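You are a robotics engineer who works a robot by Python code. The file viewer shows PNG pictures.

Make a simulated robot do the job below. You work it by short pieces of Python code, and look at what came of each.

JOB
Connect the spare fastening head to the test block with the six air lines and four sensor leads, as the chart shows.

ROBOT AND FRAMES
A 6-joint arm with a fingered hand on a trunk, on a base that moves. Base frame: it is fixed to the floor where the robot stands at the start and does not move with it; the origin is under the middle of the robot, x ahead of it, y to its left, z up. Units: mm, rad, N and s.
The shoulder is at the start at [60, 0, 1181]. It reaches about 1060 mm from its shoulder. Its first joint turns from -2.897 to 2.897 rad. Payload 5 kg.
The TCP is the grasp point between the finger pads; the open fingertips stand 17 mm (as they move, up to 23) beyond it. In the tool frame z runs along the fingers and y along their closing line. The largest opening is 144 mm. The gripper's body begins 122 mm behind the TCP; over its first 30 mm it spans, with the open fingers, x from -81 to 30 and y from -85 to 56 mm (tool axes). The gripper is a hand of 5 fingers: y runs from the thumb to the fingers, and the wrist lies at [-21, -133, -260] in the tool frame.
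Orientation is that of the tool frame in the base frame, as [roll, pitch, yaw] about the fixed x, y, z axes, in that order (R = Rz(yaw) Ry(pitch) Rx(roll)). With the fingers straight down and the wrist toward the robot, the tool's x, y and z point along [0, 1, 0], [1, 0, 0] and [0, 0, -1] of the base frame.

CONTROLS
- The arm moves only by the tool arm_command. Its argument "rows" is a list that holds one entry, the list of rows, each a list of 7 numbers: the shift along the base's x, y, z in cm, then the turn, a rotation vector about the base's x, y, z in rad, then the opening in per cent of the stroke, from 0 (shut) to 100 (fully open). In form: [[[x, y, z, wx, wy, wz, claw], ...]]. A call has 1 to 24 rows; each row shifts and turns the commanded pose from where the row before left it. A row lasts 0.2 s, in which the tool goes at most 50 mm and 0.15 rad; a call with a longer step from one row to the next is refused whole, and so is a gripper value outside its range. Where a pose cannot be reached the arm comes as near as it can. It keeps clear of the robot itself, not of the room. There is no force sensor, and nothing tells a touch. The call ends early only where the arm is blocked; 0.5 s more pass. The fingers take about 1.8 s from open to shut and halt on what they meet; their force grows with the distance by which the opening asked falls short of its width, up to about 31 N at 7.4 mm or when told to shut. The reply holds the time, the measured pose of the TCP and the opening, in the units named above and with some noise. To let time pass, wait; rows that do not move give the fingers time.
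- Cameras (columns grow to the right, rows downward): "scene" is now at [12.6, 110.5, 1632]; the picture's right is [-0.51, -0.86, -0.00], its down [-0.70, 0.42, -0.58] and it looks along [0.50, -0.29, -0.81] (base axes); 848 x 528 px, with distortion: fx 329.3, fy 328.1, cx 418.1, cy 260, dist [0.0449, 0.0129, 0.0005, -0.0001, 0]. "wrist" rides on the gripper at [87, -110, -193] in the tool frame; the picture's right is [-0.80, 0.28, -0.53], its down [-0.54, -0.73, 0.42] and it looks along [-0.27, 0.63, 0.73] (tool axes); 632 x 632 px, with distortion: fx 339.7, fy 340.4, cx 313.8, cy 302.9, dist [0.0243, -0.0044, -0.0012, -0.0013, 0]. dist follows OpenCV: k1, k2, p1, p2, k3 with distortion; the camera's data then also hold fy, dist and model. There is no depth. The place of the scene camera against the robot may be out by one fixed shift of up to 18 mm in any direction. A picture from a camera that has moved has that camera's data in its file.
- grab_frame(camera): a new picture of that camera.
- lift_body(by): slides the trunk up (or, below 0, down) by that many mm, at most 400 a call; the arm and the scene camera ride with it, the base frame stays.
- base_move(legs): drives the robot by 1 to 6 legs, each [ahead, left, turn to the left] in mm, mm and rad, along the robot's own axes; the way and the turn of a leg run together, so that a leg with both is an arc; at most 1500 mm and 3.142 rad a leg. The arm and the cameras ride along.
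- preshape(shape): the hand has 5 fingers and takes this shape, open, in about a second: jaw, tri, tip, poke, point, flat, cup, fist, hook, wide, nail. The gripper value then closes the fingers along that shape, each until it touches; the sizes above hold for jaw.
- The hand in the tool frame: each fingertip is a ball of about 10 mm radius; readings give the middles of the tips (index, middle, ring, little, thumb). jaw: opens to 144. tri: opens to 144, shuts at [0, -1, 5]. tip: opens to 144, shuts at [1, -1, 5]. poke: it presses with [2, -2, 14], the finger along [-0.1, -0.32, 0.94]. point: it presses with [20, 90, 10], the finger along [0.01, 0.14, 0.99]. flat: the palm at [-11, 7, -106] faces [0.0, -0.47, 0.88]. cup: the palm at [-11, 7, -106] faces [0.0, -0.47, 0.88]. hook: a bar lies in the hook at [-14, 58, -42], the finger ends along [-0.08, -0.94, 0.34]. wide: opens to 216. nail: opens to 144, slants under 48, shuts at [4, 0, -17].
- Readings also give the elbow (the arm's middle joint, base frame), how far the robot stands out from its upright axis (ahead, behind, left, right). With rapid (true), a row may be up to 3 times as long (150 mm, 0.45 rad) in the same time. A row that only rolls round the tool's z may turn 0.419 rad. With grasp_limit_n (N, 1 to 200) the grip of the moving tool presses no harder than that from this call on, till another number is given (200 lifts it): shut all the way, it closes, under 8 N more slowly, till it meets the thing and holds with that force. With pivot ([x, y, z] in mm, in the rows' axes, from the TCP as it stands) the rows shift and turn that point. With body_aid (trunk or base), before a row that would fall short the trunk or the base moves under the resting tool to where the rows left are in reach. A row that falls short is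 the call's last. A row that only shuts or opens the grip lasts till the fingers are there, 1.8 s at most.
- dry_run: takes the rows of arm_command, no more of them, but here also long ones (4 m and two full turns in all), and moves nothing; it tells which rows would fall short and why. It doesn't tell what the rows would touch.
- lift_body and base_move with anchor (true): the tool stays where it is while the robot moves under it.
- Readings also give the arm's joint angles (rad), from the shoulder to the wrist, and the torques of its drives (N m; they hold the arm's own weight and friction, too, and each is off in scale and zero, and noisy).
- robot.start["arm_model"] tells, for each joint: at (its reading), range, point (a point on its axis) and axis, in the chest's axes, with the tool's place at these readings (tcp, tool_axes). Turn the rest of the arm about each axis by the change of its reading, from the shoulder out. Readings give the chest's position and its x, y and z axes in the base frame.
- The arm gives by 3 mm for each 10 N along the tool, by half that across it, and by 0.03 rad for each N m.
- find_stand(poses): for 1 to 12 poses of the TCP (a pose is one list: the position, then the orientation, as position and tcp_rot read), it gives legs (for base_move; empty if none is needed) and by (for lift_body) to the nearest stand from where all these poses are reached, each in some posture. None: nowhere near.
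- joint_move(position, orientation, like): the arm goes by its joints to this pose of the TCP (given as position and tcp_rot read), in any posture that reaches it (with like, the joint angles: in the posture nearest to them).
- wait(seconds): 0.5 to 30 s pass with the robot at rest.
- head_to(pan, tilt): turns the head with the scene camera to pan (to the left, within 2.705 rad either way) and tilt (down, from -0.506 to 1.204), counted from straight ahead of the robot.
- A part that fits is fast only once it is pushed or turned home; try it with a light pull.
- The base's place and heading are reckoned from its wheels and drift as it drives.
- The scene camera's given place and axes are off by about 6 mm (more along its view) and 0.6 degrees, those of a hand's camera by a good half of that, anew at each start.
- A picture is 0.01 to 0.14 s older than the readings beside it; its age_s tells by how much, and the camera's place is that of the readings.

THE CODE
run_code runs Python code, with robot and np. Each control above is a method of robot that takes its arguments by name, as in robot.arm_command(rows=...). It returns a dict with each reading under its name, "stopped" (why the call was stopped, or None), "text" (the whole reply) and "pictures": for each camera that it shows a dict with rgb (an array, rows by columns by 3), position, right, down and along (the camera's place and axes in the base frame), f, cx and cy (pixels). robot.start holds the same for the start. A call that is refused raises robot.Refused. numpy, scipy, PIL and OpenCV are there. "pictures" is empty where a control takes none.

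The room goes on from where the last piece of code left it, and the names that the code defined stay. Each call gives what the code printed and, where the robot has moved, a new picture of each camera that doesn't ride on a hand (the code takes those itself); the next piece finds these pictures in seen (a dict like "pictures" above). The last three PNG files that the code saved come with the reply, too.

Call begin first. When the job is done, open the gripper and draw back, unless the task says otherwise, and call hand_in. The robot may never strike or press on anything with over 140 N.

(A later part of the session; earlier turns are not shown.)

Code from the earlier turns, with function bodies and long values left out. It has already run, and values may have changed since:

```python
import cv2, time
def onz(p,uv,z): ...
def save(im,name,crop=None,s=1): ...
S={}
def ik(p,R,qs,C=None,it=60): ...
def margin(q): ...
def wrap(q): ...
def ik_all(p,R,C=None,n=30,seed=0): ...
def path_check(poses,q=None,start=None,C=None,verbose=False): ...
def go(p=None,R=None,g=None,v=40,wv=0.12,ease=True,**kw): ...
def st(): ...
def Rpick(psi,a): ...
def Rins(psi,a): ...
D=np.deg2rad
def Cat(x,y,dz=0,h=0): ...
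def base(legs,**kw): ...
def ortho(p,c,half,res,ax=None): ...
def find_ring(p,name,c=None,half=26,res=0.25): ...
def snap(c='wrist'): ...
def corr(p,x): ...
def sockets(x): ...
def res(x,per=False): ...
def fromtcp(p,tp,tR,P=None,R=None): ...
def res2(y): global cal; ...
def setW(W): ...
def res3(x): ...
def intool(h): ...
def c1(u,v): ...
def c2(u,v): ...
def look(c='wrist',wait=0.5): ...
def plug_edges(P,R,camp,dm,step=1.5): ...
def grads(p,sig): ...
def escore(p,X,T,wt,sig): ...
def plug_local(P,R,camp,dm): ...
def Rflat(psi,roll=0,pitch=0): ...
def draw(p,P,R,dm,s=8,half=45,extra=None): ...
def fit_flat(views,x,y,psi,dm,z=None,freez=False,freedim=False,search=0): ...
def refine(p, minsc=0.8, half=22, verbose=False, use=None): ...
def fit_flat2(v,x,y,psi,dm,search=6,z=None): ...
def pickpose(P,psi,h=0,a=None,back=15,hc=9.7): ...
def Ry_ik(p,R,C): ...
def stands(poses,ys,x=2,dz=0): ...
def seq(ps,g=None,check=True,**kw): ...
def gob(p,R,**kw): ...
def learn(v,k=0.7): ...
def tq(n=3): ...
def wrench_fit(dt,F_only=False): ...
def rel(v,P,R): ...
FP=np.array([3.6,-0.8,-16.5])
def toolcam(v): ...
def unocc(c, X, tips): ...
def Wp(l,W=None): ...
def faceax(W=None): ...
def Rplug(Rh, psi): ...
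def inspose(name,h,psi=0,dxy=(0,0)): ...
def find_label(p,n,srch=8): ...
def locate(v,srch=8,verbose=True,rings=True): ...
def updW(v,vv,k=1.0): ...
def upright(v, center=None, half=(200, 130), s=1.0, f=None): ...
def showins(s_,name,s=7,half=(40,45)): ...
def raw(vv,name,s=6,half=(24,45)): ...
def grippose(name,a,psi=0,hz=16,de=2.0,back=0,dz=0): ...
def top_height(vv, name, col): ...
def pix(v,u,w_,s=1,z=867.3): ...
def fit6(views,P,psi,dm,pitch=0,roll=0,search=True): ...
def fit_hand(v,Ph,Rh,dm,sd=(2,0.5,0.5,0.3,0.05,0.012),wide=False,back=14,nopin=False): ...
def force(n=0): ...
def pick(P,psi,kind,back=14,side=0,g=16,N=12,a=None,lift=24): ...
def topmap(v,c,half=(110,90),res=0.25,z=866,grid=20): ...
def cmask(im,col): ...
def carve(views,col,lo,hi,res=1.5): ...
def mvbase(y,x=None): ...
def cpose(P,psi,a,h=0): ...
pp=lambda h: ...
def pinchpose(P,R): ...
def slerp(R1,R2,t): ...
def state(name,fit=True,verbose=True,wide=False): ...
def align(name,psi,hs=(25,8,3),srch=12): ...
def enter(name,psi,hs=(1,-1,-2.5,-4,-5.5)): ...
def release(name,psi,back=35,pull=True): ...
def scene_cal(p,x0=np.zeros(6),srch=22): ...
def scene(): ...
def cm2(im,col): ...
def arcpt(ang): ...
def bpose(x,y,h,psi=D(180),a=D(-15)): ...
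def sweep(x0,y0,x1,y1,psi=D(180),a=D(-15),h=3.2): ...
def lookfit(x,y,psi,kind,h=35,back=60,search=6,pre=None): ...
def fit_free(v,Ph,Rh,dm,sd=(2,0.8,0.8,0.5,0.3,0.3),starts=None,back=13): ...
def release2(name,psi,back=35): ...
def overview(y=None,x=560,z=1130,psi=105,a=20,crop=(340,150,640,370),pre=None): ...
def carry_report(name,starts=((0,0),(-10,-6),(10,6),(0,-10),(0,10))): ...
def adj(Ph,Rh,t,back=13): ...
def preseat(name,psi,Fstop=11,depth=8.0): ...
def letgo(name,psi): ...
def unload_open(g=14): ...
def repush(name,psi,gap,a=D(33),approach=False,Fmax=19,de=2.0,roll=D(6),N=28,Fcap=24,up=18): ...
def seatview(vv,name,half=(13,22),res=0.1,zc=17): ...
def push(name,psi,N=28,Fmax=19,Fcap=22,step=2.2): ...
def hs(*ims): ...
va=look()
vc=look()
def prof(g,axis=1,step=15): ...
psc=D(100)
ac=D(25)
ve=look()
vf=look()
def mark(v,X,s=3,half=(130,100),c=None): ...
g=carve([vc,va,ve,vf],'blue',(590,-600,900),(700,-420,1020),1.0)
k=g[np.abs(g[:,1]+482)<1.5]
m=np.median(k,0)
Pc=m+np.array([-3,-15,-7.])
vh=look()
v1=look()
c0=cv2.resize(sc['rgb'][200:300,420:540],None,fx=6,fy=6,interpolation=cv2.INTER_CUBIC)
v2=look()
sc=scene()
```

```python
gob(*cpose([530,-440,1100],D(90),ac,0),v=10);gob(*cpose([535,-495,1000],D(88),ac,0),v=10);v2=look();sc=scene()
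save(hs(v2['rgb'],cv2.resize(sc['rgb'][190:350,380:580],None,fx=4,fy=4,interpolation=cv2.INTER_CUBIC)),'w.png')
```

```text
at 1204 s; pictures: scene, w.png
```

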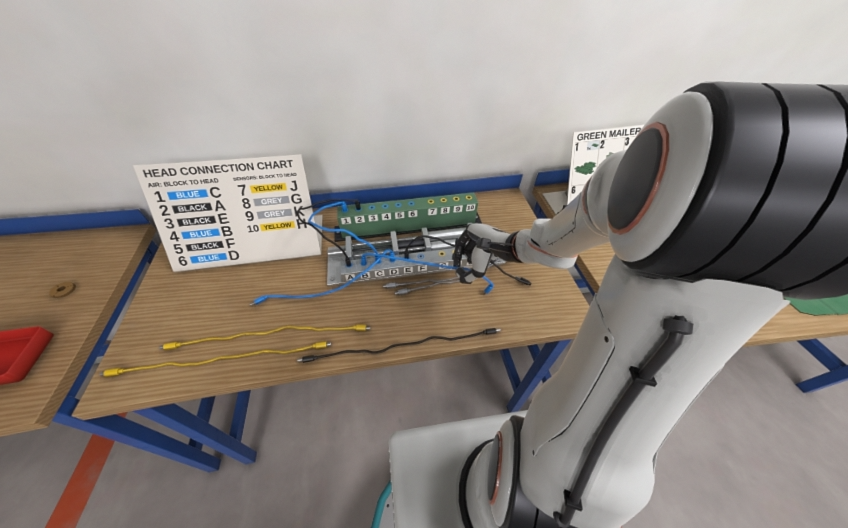

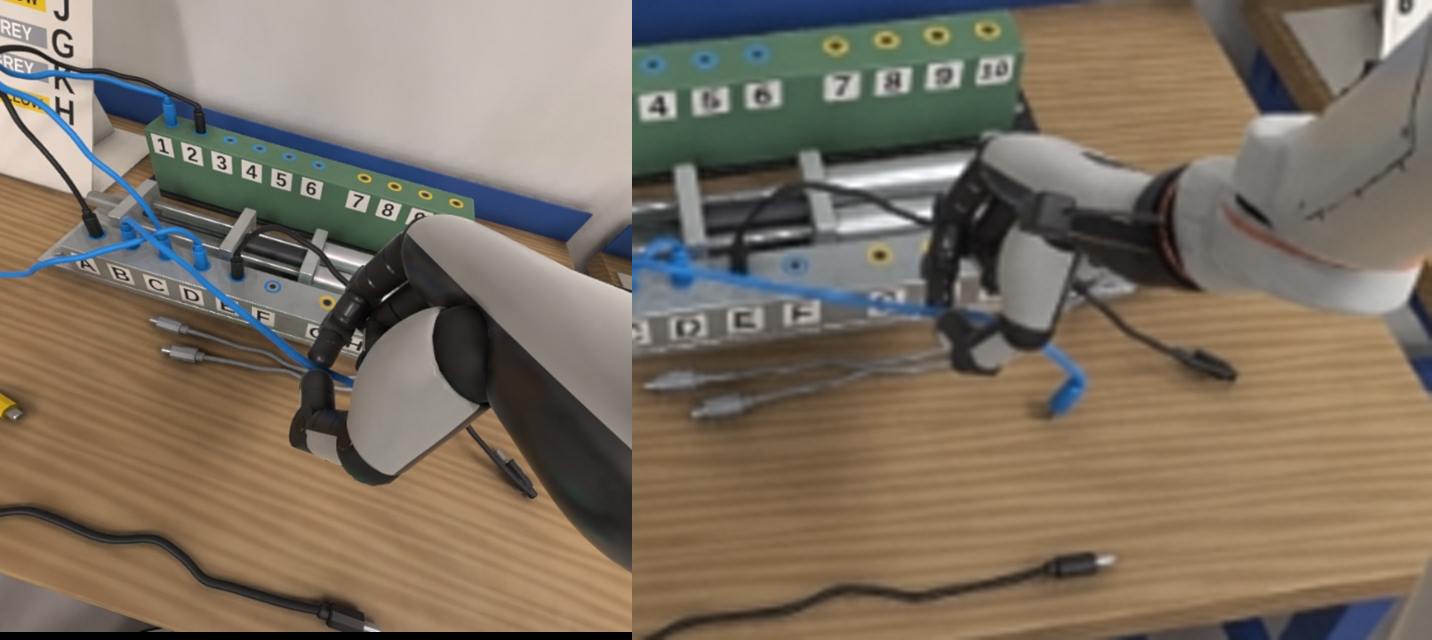

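```python
print(pix(sc,485.7,293.7,z=862))
gob(*cpose([520,-485,1015],D(88),ac,0),v=6);gob(*cpose([522,-478,995],D(88),ac,0),v=6);gob(*cpose([545,-455,975],D(88),ac,0),v=6);gob(*cpose([552,-448,950],D(88),ac,0),v=6);v2=look();sc=scene()
save(hs(v2['rgb'],cv2.resize(sc['rgb'][190:350,380:580],None,fx=4,fy=4,interpolation=cv2.INTER_CUBIC)),'w.png')
```

```text
[ 536.19  -588.383  862.   ]
at 1212 s; pictures: scene, w.png
```

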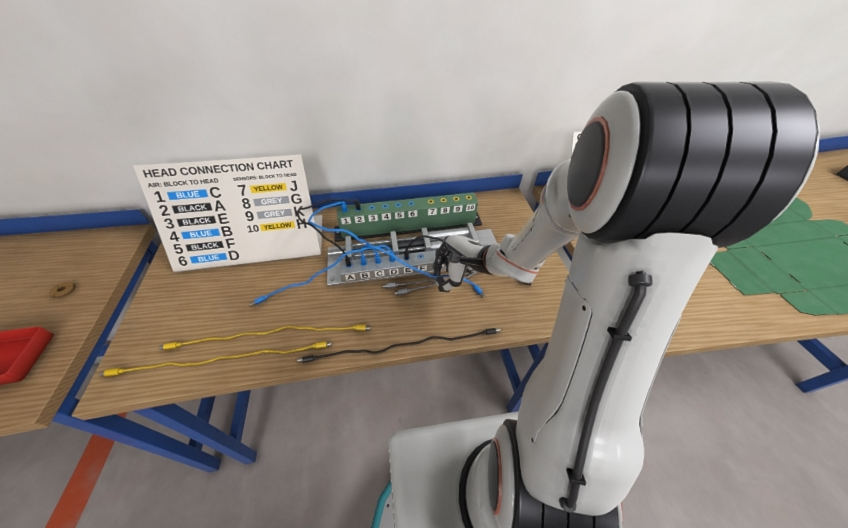

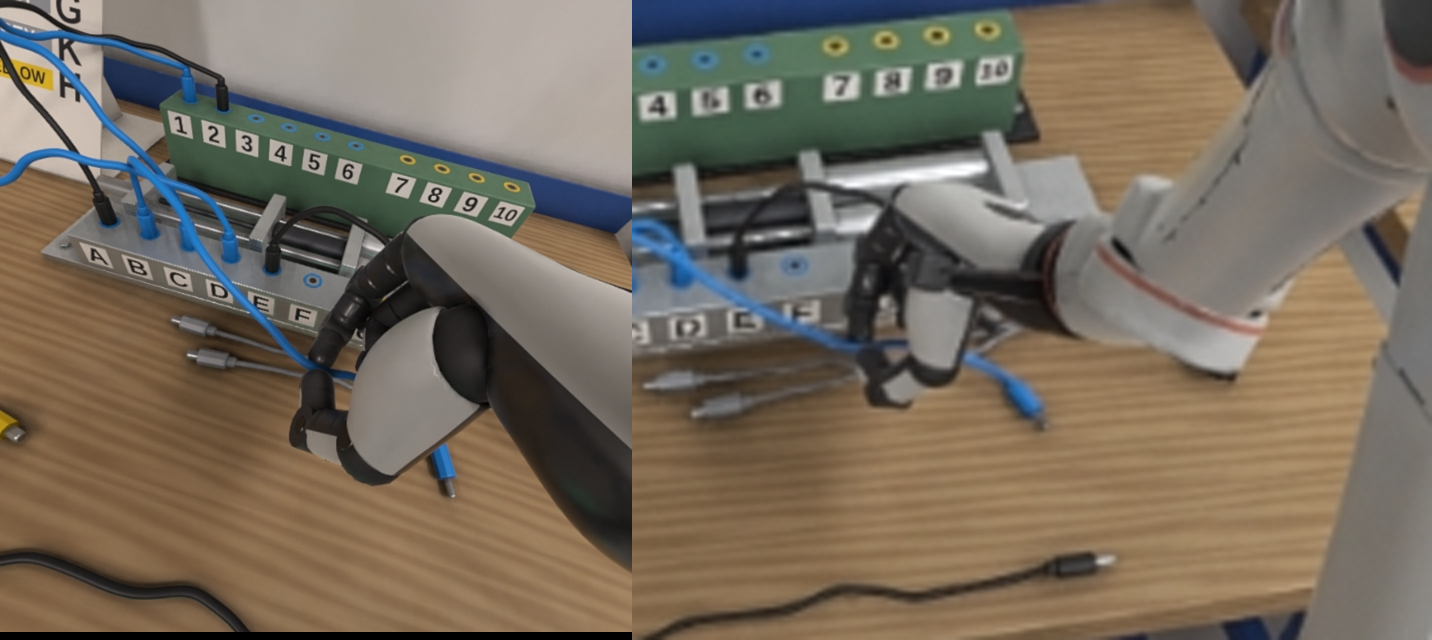

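```python
gob(*cpose([552,-448,938],D(88),ac,0),v=6);go(g=28,grasp_limit_n=5);gob(*cpose([545,-470,1060],D(92),ac,0),v=12)
seq([pinchpose([520,-760,1080],Rpick(D(110),D(15)))],g=16,v=30);v=look();sc=scene()
save(hs(v['rgb'],topmap(v,(560,-640),half=(170,158),res=0.5)),'w.png');save(cv2.resize(sc['rgb'][190:350,340:580],None,fx=5,fy=5,interpolation=cv2.INTER_CUBIC),'a.png')
```

```text
at 1222 s; pictures: scene, w.png, a.png
```

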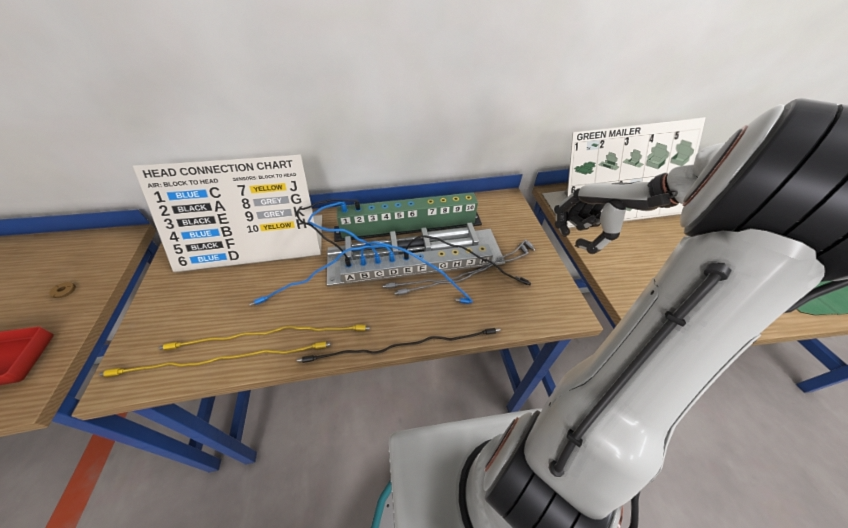

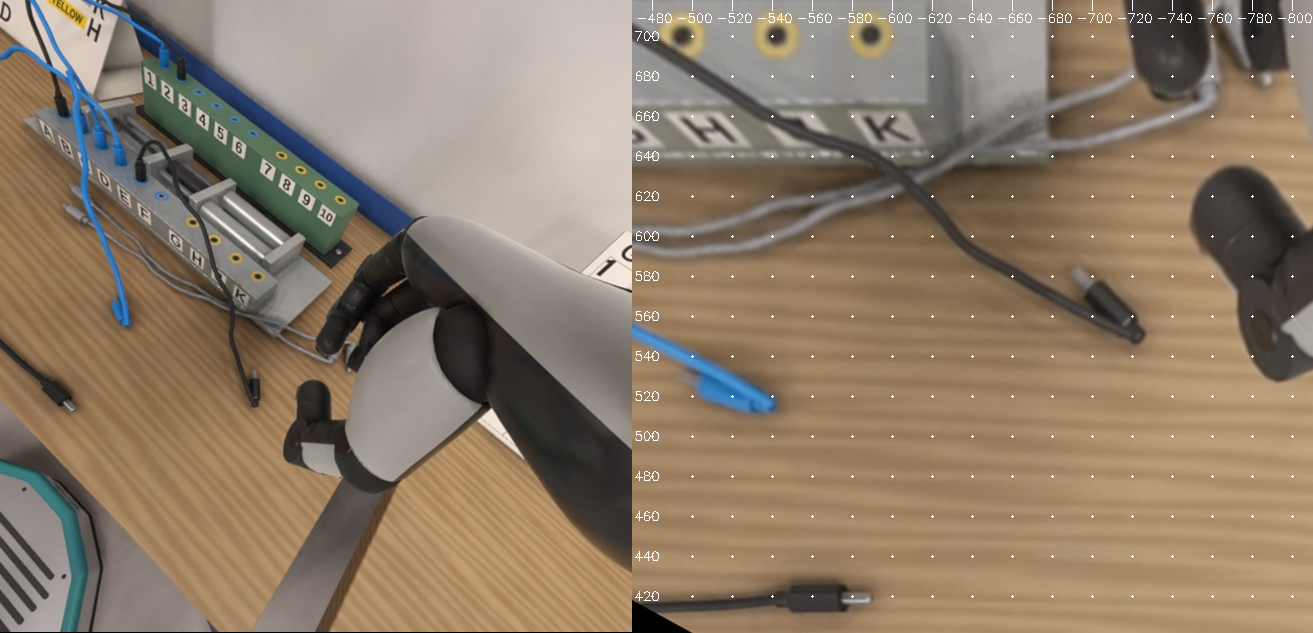

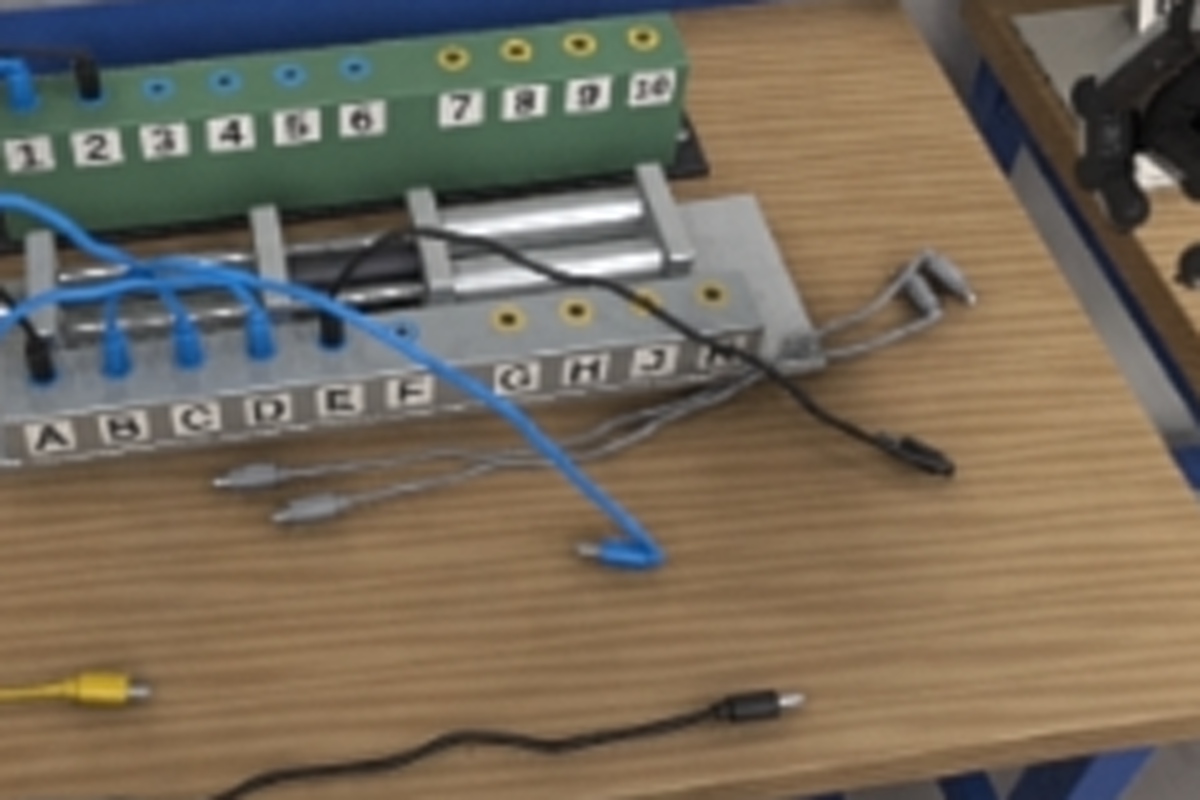

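```python
Pc=np.array([578,-668,895.])
stands([cpose(Pc,D(240),D(-12),0),cpose(Pc+[-40,-30,0],D(240),D(-12),70),pickpose([530,-750],D(220),0)],[-600,-700,-800])
seq([pinchpose([520,-740,1080],Rpick(D(150),D(0)))],v=30);mvbase(-720)
seq([pinchpose([500,-760,990],Rpick(D(165),D(-25)))],v=30);v1=look()
vv=locate(v1,12)
if vv: updW(v1,vv)
seq([pinchpose([560,-700,1030],Rpick(D(210),D(-15))),cpose(Pc+[20,-10,0],D(240),D(-12),70)],v=30);v2=look();learn(v2,1)
g=carve([v1,v2],'black',(540,-730,862),(640,-610,940),1.0);prof(g,step=8)
save(hs(v1['rgb'],v2['rgb']),'w.png')
```

```text
-600 [(0.6, 89), (0.61, 96), (0.49, 70)] [ 0.233  1.127  0.     1.107 -2.369 -2.074  1.482]
-700 [(0.65, 95), (0.65, 103), (0.55, 77)] [ 0.086  1.081  0.     1.198 -2.314 -1.989  1.543]
-800 [(0.7, 96), (0.7, 106), (0.63, 79)] [-0.064  1.078  0.     1.204 -2.233 -1.948  1.632]
[1.1, -718.5, -0.001]
 loc C E F G H J [-0.308  2.378  0.165  0.288 -0.163 -1.367] res 0.07
-611 [ 627. -612.  894.] [546. 862.] [639. 928.] 980
-619 [ 618. -619.  906.] [542. 862.] [639. 939.] 1518
-627 [ 618. -627.  914.] [567. 862.] [639. 939.] 1868
-635 [ 625. -635.  923.] [576. 865.] [639. 939.] 2030
-643 [ 625. -643.  925.] [571. 889.] [639. 939.] 2613
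-651 [ 622. -651.  923.] [576. 886.] [639. 939.] 2325
-659 [ 624. -659.  929.] [572. 890.] [639. 939.] 1716
-667 [ 622. -667.  932.] [570. 887.] [639. 939.] 1013
-675 [ 587. -675.  919.] [566. 882.] [639. 939.] 154
-683 [ 585. -683.  929.] [563. 879.] [639. 939.] 141
-691 [ 582. -691.  928.] [560. 876.] [639. 939.] 131
-699 [ 568. -699.  876.] [556. 862.] [639. 939.] 262
-707 [ 565. -707.  870.] [552. 862.] [639. 939.] 865
-715 [ 558. -715.  871.] [549. 862.] [580. 932.] 885
-723 [ 553. -723.  869.] [546. 862.] [561. 882.] 508
at 1234 s; pictures: scene, w.png
```

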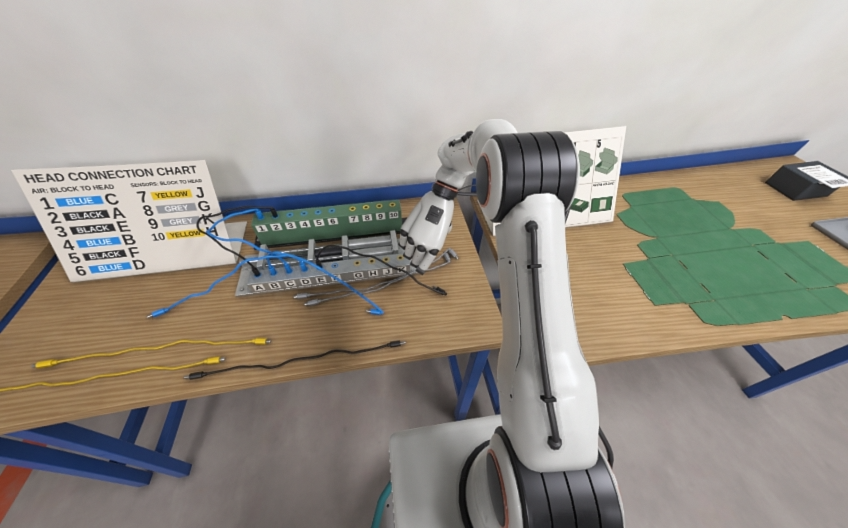

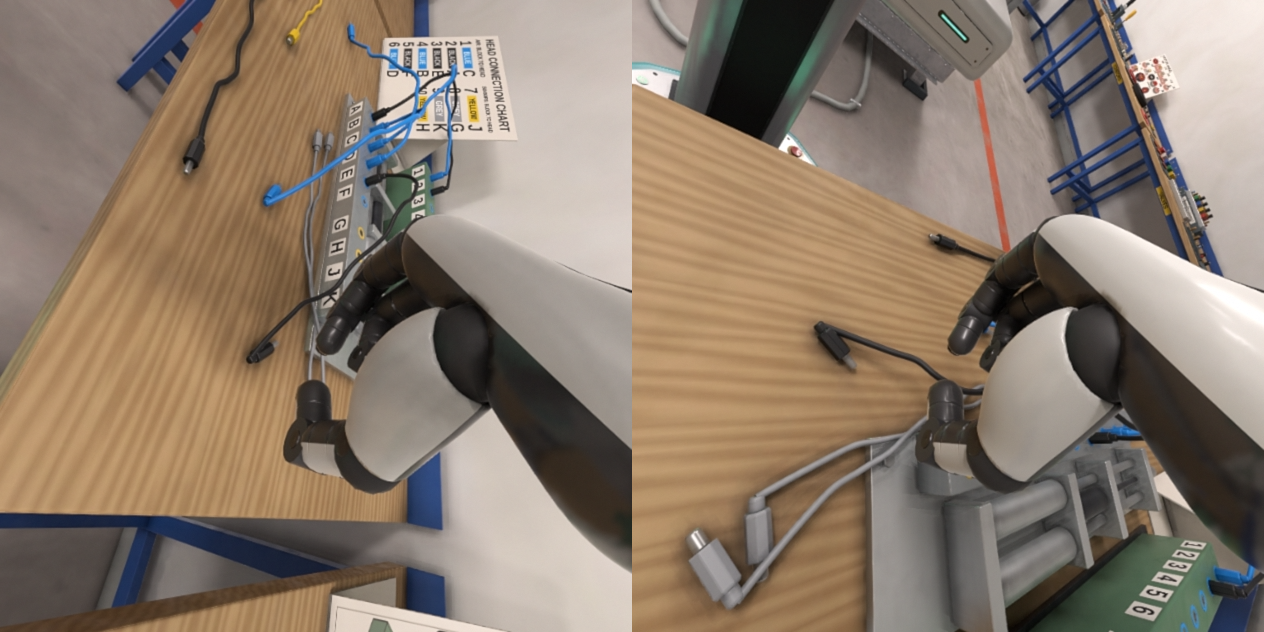

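```python
def dense(p,step=0.5):
    p=np.array(p,float);s=np.r_[0,np.cumsum(np.linalg.norm(np.diff(p,axis=0),axis=1))];t=np.arange(0,s[-1],step);return np.c_[np.interp(t,s,p[:,0]),np.interp(t,s,p[:,1])]
def rayof(v,uv):
    d=onz(v,uv,v['position'][2]-100)-v['position'];return d/np.linalg.norm(d)
def curve3d(v1,p1,v2,p2,step=5):
    R2=np.array([rayof(v2,u) for u in dense(p2)]);out=[]
    for u in dense(p1,step):
        a=rayof(v1,u);b=v2['position']-v1['position'];n=np.cross(a,R2);e=np.abs(n@b)/np.linalg.norm(n,axis=1);i=e.argmin()
        t=np.linalg.lstsq(np.c_[a,-R2[i]],b,rcond=None)[0];out.append([*(v1['position']+a*t[0]),e[i]])
    return np.array(out)
def pdraw(v,p,s=5,m=25):
    p=np.array(p);x0,y0=np.maximum(p.min(0)-m,0).astype(int);x1,y1=(p.max(0)+m).astype(int);im=cv2.resize(v['rgb'][y0:y1,x0:x1],None,fx=s,fy=s,interpolation=cv2.INTER_CUBIC).copy()
    for u in p: cv2.circle(im,tuple(np.round((u-[x0,y0]+.5)*s-.5).astype(int)),3,(255,0,0),-1)
    return im
p1=[(250,358),(262,344),(275,331),(288,317),(301,305),(320,296)];p2=[(189,327),(215,336),(250,347),(280,358),(295,368),(310,381)]
C=curve3d(v1,p1,v2,p2);print(C.round(1));save(hs(pdraw(v1,p1),pdraw(v2,p2)),'a.png')
```

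```text
[[ 549.1 -724.5  866.5    1.5]
 [ 550.3 -720.1  868.5    0.1]
 [ 552.  -715.5  870.1    0.1]
 [ 553.8 -710.8  871.6    0.2]
 [ 555.5 -706.1  873.4    0.1]
 [ 557.3 -701.6  875.5    0. ]
 [ 559.1 -697.1  877.7    0. ]
 [ 560.8 -692.5  879.9    0. ]
 [ 562.6 -687.8  882.1    0.1]
 [ 564.4 -682.9  884.1    0.1]
 [ 566.2 -678.   886.3    0. ]
 [ 568.3 -672.8  888.2    0.1]
 [ 570.3 -667.9  890.6    0.1]
 [ 572.6 -663.   892.9    0. ]
 [ 574.9 -658.   895.3    0.1]
 [ 577.6 -653.1  897.8    0.1]
 [ 581.3 -648.9  900.6    0.1]
 [ 585.2 -644.6  903.4    0.1]
 [ 590.1 -639.5  905.5    0. ]]
at 1234 s; pictures: a.png
```

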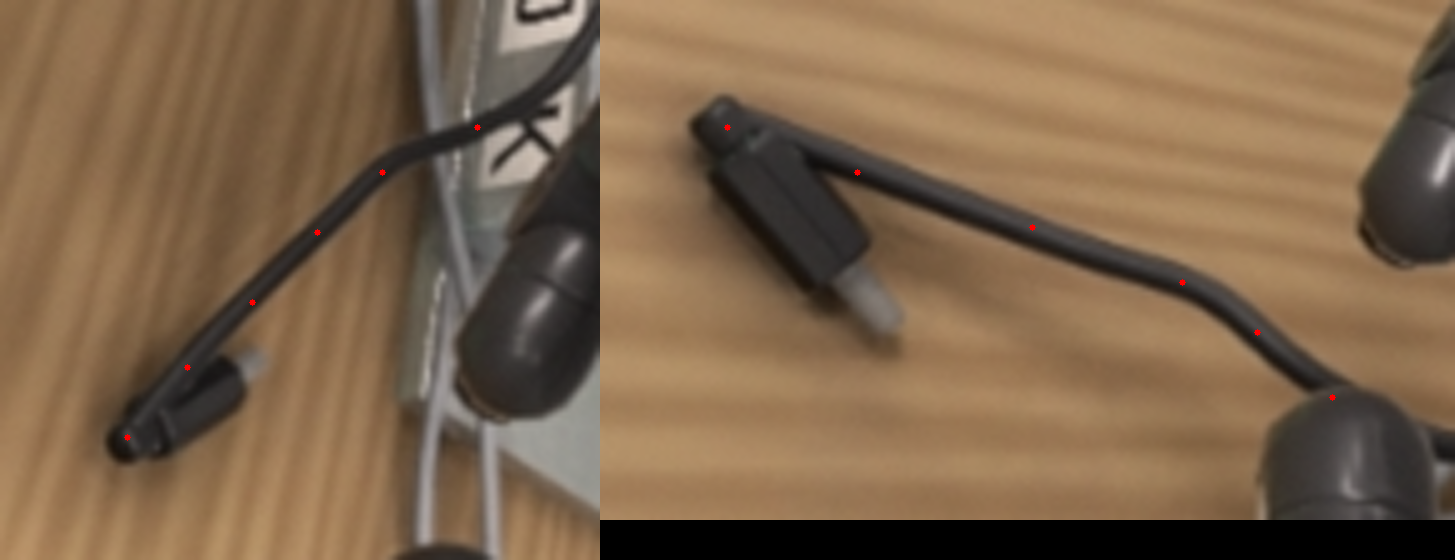

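```python
Pc=np.array([568.,-673,888.5]);psc=D(245);ac=D(-10)
gob(*cpose(Pc,psc,ac,30),v=12);vv_=look();learn(vv_,0.8);gob(*cpose(Pc,psc,ac,10),v=6);gob(*cpose(Pc,psc,ac,-2.5),v=4);va=look();print(va['tp']+va['tR']@FP-Pc)
go(g=0,grasp_limit_n=8);vb=look();print(S['w'],vb['tips'][[0,4]])
gob(*cpose(Pc,psc,ac,45),v=8);gob(*cpose(Pc+[-15,-12,0],psc,ac,65),v=8);vc=look();print(S['w'])
save(hs(*[upright(x,half=(130,110),s=2.3)[0] for x in (va,vb,vc)]),'w.png')
```

```text
[ 0.049 -0.081 -0.652]
0.1 [[  5.1   7.8 -15.1]
 [  3.2 -12.4 -16.9]]
0.1
at 1248 s; pictures: scene, w.png
```

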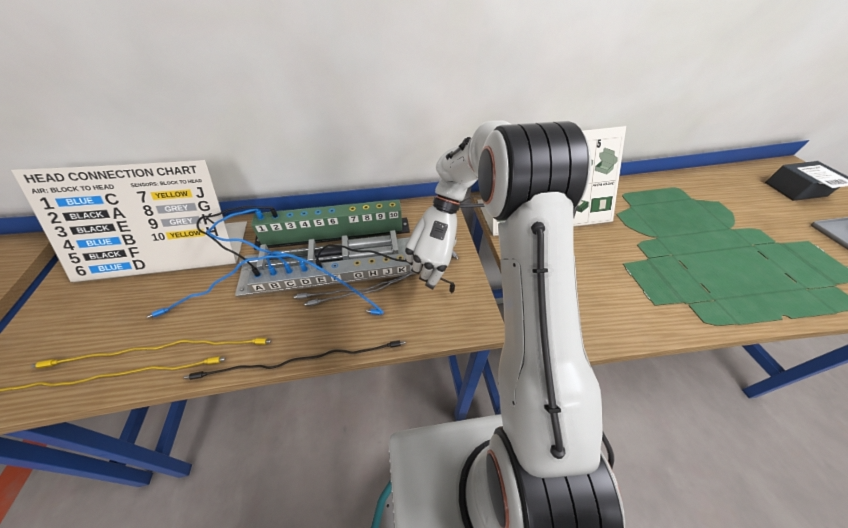

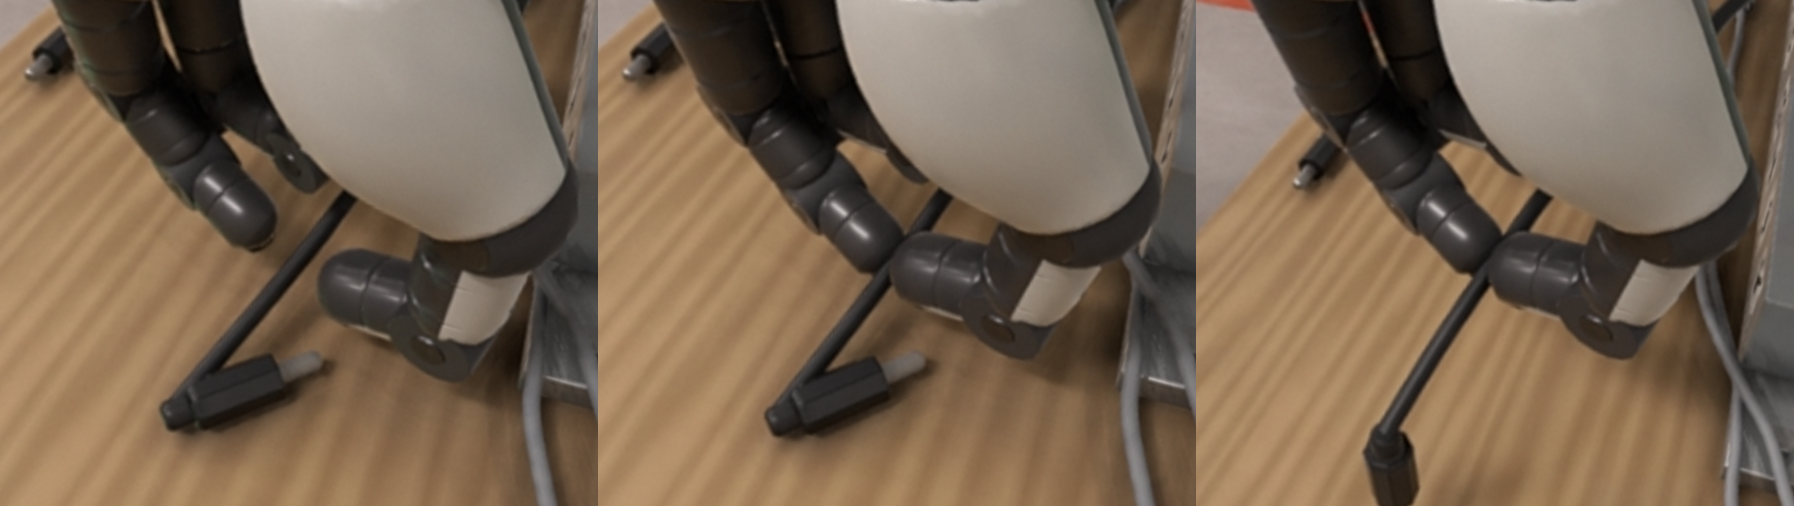

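```python
off=55*np.array([np.cos(D(222)),np.sin(D(222)),0])
for f,h in ((1,62),(1,44),(0.6,34),(0.3,18),(0.1,4),(0,-2.5)):
    gob(*cpose(Pc+f*off,psc,ac,h),v=6)
va=look();go(g=16,grasp_limit_n=5);vb=look();gob(*cpose(Pc,psc,ac,50),v=8);vc=look()
save(hs(*[upright(x,(540,-730,867),half=(120,110),s=2.3)[0] for x in (va,vb,vc)]),'w.png');save(topmap(vc,(540,-730),half=(80,70),res=0.25),'t.png')
```

```text
at 1261 s; pictures: scene, w.png, t.png
```

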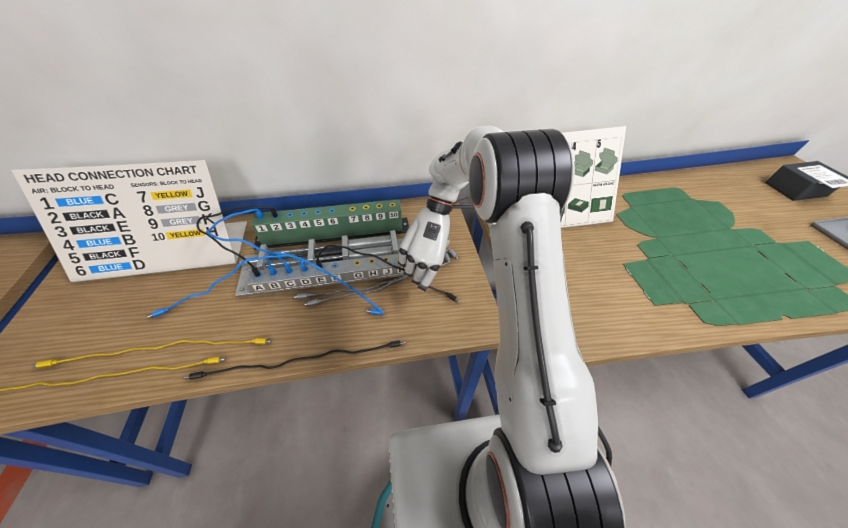

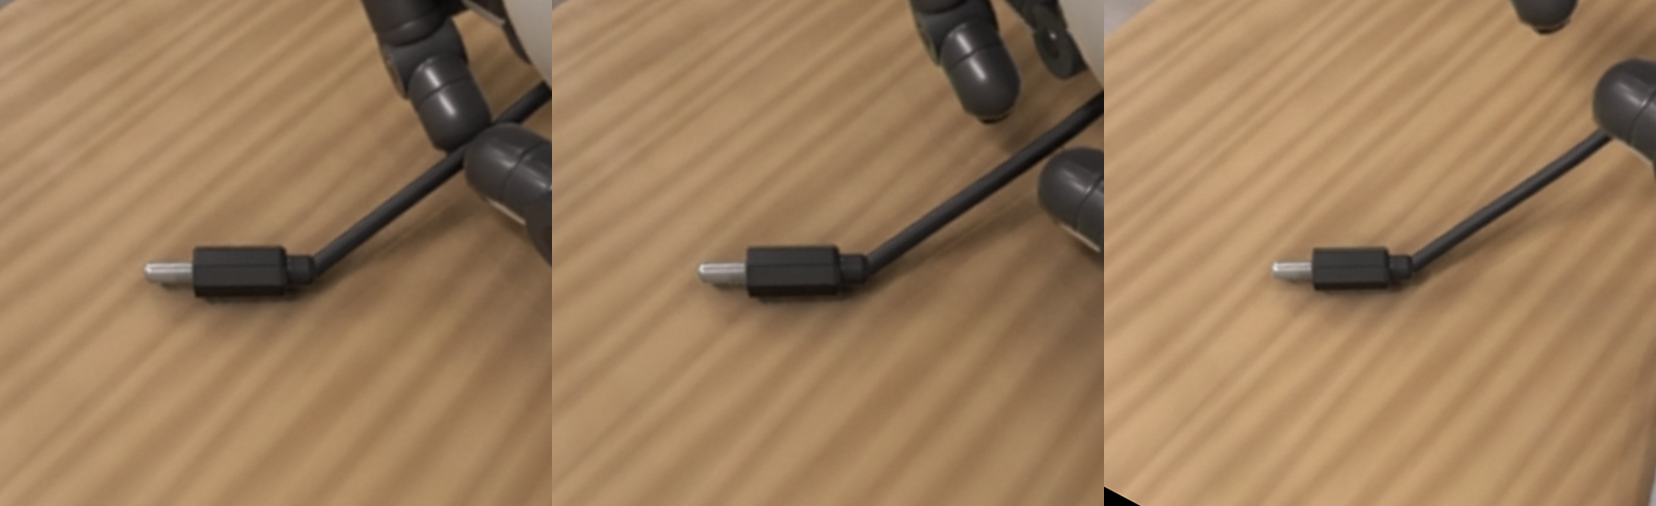

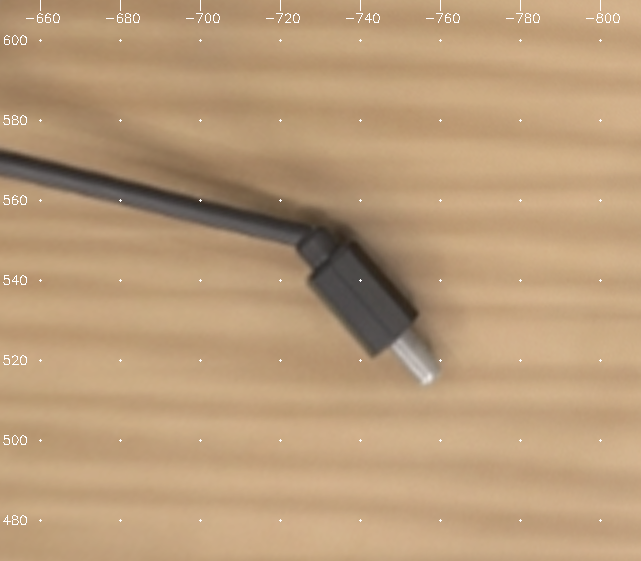

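```python
P,psi,img=lookfit(526,-748,D(220),'air',back=40)
save(img,'b.png')
ok=pick(P,psi,'air',back=14,N=14);print(ok)
```

```text
plug [ 527.068 -748.346  867.3  ] 221.7 128
 h 8 [ 1.083  0.008 -0.073] [0.075 0.022 0.198]
 h 4 [ 0.27  -0.565  0.585] [ 0.595 -0.137  0.294]
 h 2 [ 0.123 -0.077  0.802] [ 0.447 -0.152 -0.385]
 h 0.7 [ 0.7   -0.184  1.453] [ 0.378 -0.064  0.739]
 h -0.6 [ 2.221 -0.73   1.81 ] [-0.668 -0.318  3.374]
 shut 9.3 [  5.4  12.9 -15.9] [  2.6 -17.2 -17.6] [ 0.551 -0.482  2.212]
 table fit [ 1.117  0.215 -0.     1.444 -0.01  -1.924] 124 [16.596 -1.936 -5.585] [0.89  0.031 0.456]
 lifted 6.1 [  4.7  12.5 -15.2] [  2.6 -16.  -18. ] [ 0.025  0.444 -0.319 13.673  1.098  0.504] 103
True
at 1278 s; pictures: scene, b.png, a.png
```

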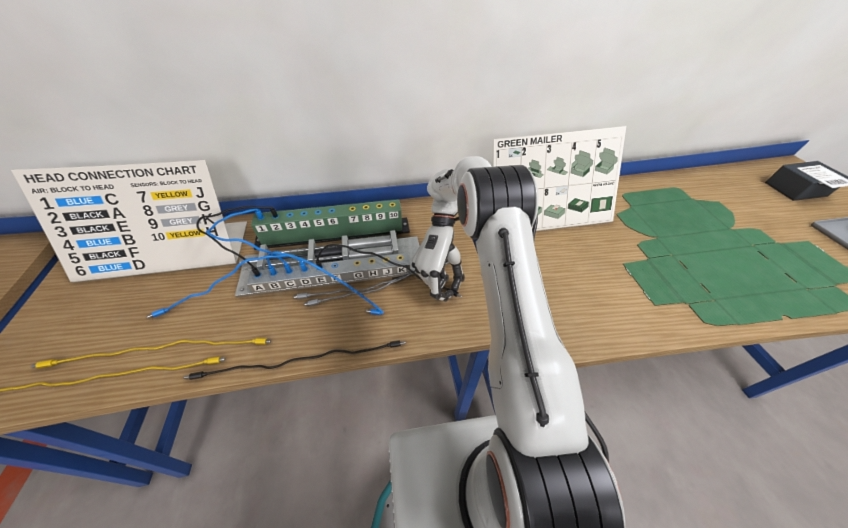

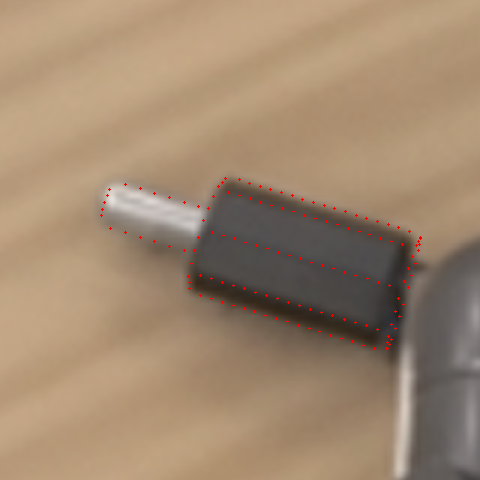

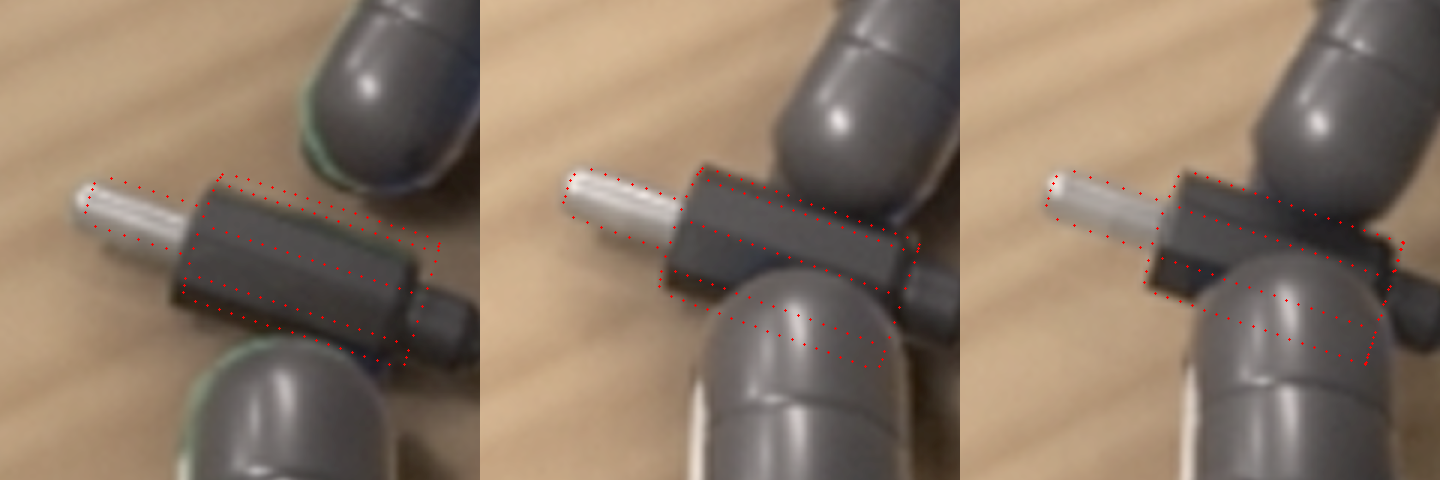

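```python
S['Ph0'],S['Rh0']=S['Ph'],S['Rh'];psi1=D(15)
def mvanch(y):
    cur=S['r']['robot x, y, heading'];h=cur[2];d=np.array([2-cur[0],y-cur[1]])
    r=base([[float(d[0]*np.cos(h)+d[1]*np.sin(h)),float(-d[0]*np.sin(h)+d[1]*np.cos(h)),float(-h)]],anchor=True);S['b']=np.zeros(3);S['br']=np.zeros(3);print(r['stopped'],S['p']);return r
pe,Re=inspose('3',55,psi1,(-20,-10));R0=S['Rc'].copy()
ps=[pinchpose([560,-710,950],slerp(R0,Re,0.1)),pinchpose([620,-670,1030],slerp(R0,Re,0.5)),pinchpose([700,-630,1080],Re)]
stands([ps[-1],pinchpose([800,-480,1080],Re),(pe,Re),inspose('3',-14,psi1)],[-500,-400,-330,-250])
seq(ps,v=20,wv=0.08);print(S['w'])
mvanch(-350)
sc=scene();save(hs(look()['rgb'],cv2.resize(sc['rgb'][130:340,330:640],None,fx=3,fy=3,interpolation=cv2.INTER_CUBIC)),'w.png');print(S['w'])
```

```text
-500 [(0.89, 113), (1.01, 104), (1.02, 89), (1.12, 87)] [-0.043  0.89   0.     1.447 -1.173 -0.983 -0.128]
-400 [(1.13, 98), (1.16, 100), (1.04, 98), (1.14, 95)] [ 0.118  0.899  0.     1.43  -1.255 -1.121 -0.065]
-330 [(0.99, 82), (1.22, 90), (1.1, 100), (1.13, 96)] [ 0.227  0.928  0.     1.374 -1.312 -1.22  -0.004]
-250 [(0.75, 51), (0.96, 72), (1.21, 97), (1.07, 92)] [ 0.345  0.987  0.     1.262 -1.37  -1.338  0.083]
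4.5
[2.7, -346.4, 0.0]
None [ 715.8 -618.4 1074.3]
4.9
at 1293 s; pictures: scene, w.png
```

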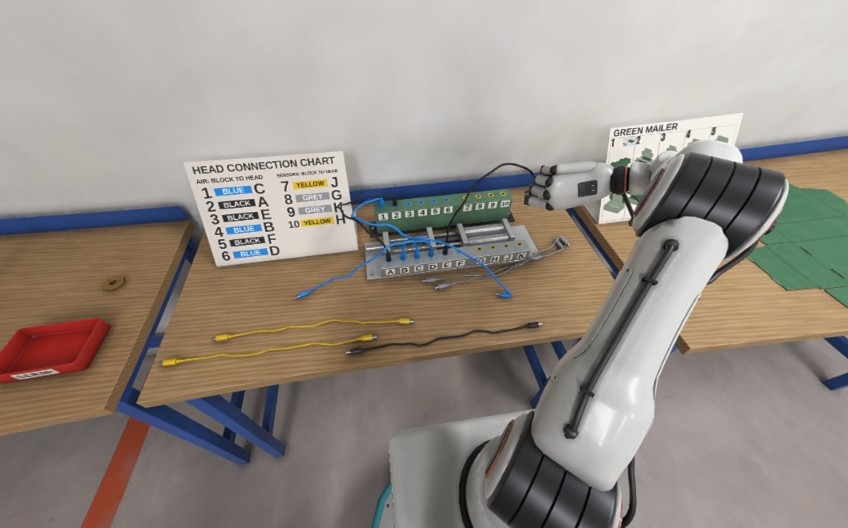

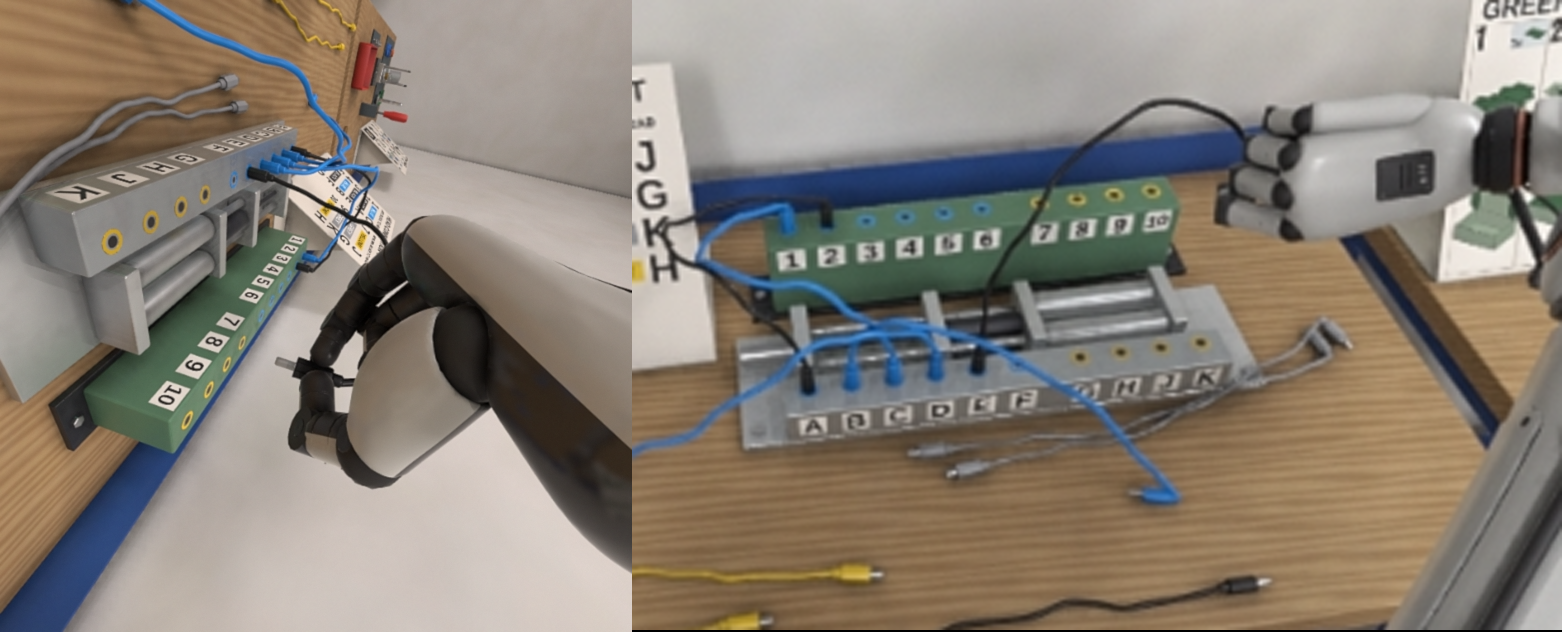

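```python
seq([pinchpose([810,-490,1080],Re)],v=20);sc1=scene();print(S['w'])
seq([pinchpose([835,-390,1060],Re),(pe,Re)],v=15);sc=scene()
o=carry_report('3')
save(hs(*[cv2.resize(x['rgb'][120:330,300:570],None,fx=3,fy=3,interpolation=cv2.INTER_CUBIC) for x in (sc1,sc)]),'w.png')
```

```text
4.9
4.8 [  4.9  10.6 -16.2   3.3 -15.8 -17.9]
(0, 0) [ 0.3  0.6 -0.9  7.  -5.   2.7] 196.0
(-10, -6) [ 0.2  0.5 -0.7  3.1 -6.3  4.5] 200.8
(10, 6) [ 0.7  0.3 -0.8  4.  -8.3  6.9] 189.9
(0, -10) [-0.5  0.2 -0.9  2.5  3.  -3.5] 179.1
(0, 10) [ 0.2  0.7 -0.4  1.6 -6.4  4.7] 201.0
at 1301 s; pictures: scene, a.png, w.png
```

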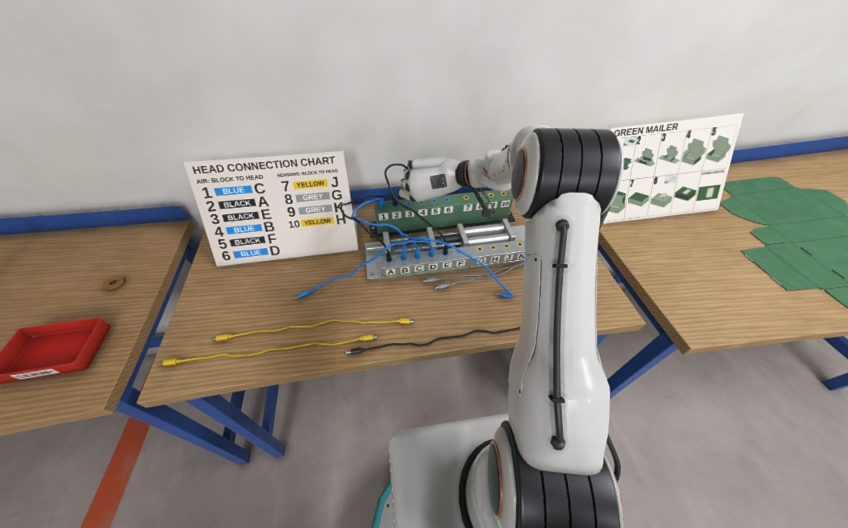

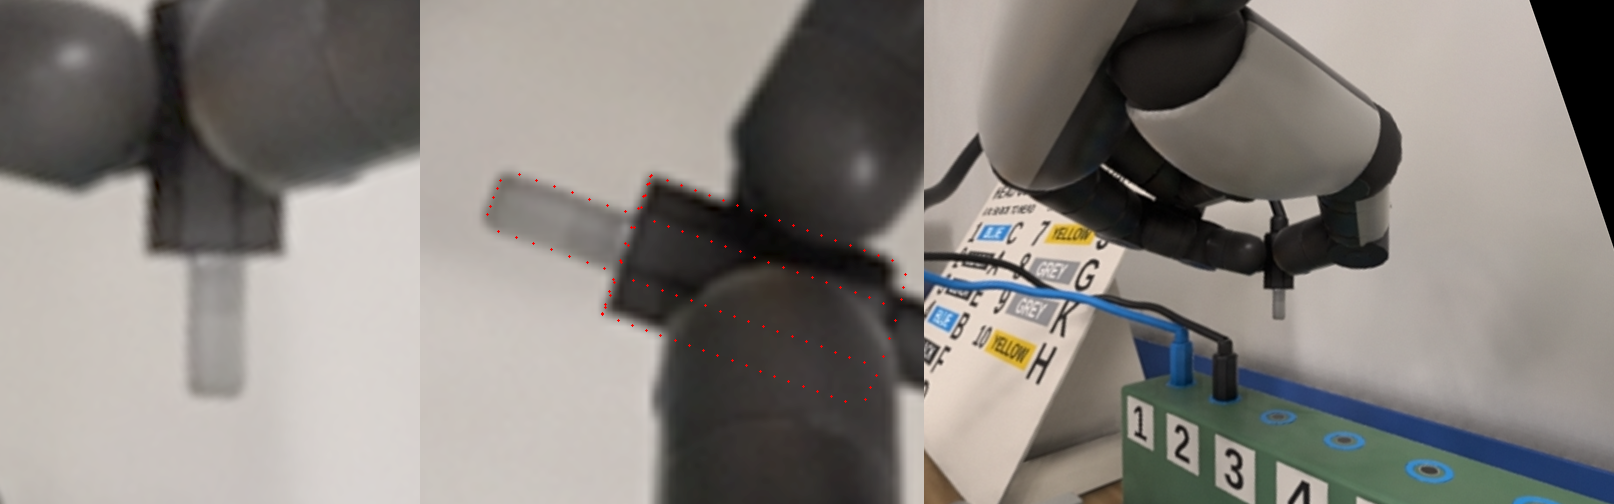

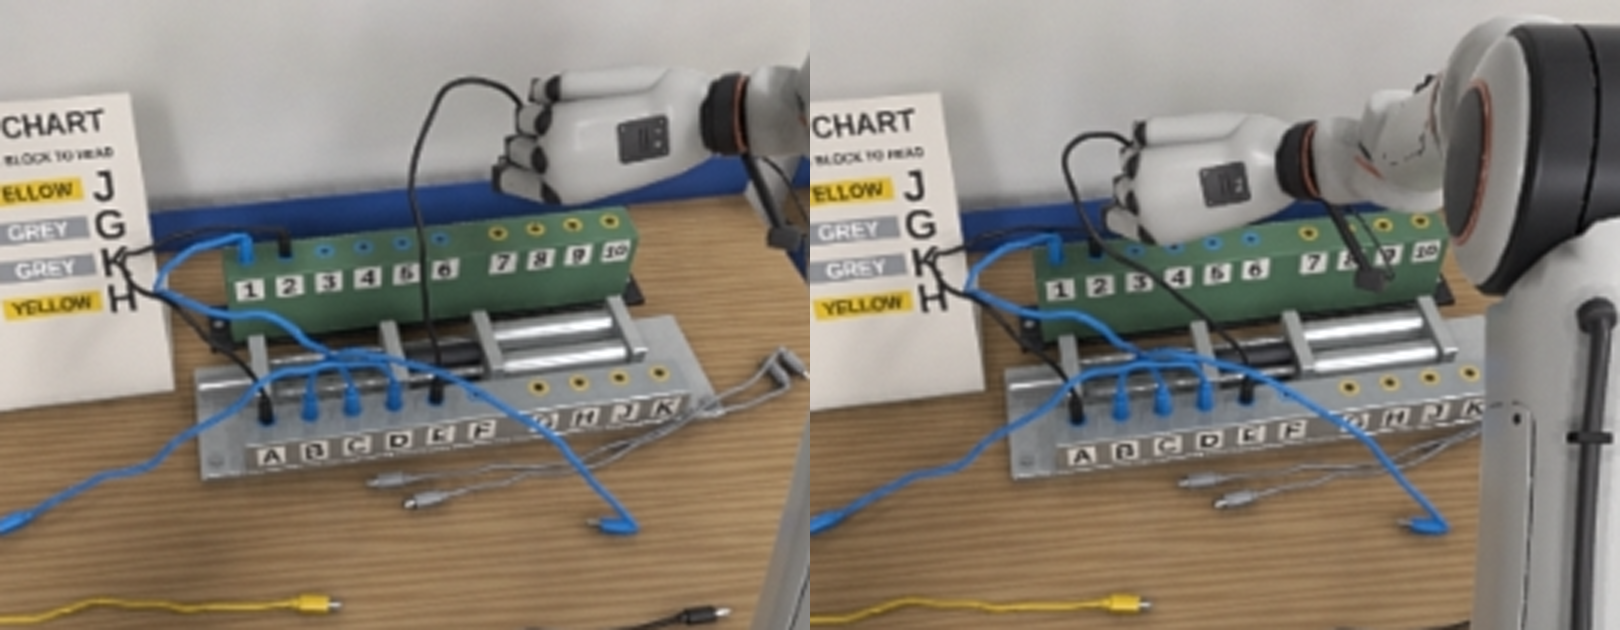

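```python
S['Ph0'],S['Rh0']=S['Ph'],S['Rh']=o[0][2:]
ims=align('3',psi1,hs=(25,8,3),srch=16);print(S['w'],look(wait=0)['position'])
save(hs(*ims),'a.png');save(upright(look(wait=0),s=2,half=(260,190))[0],'w.png')
```

```text
loc 1 2 3 r3 4 r4 5 r5 r6 [ 0.883 -7.589 -0.456 -0.223  0.635 -0.677] res 0.22
fit [-0.   0.  -0.1  1.3 -0.1 -0. ] 181
tip [ 0.3  0.5 25. ] tilt [ 0.3 -0.1] fit [ 0.3 -0.1 -0.   1.3  0.2 -0. ] 181 F [0. 0. 0.] w 4.6
tip [ 0.4 -0.6  7.1] tilt [ 0.2 -0.1] fit [ 0.3 -0.1 -0.   1.4  0.1 -0.1] 185 F [0. 0. 0.] w 4.6
tip [ 0.1 -0.   3.3] tilt [-0.3 -0.1] fit [ 0.2 -0.1 -0.   1.3 -0.3 -0. ] 186 F [0. 0. 0.] w 4.6
4.6 [ 676.213 -442.344  974.406]
at 1306 s; pictures: scene, a.png, w.png
```

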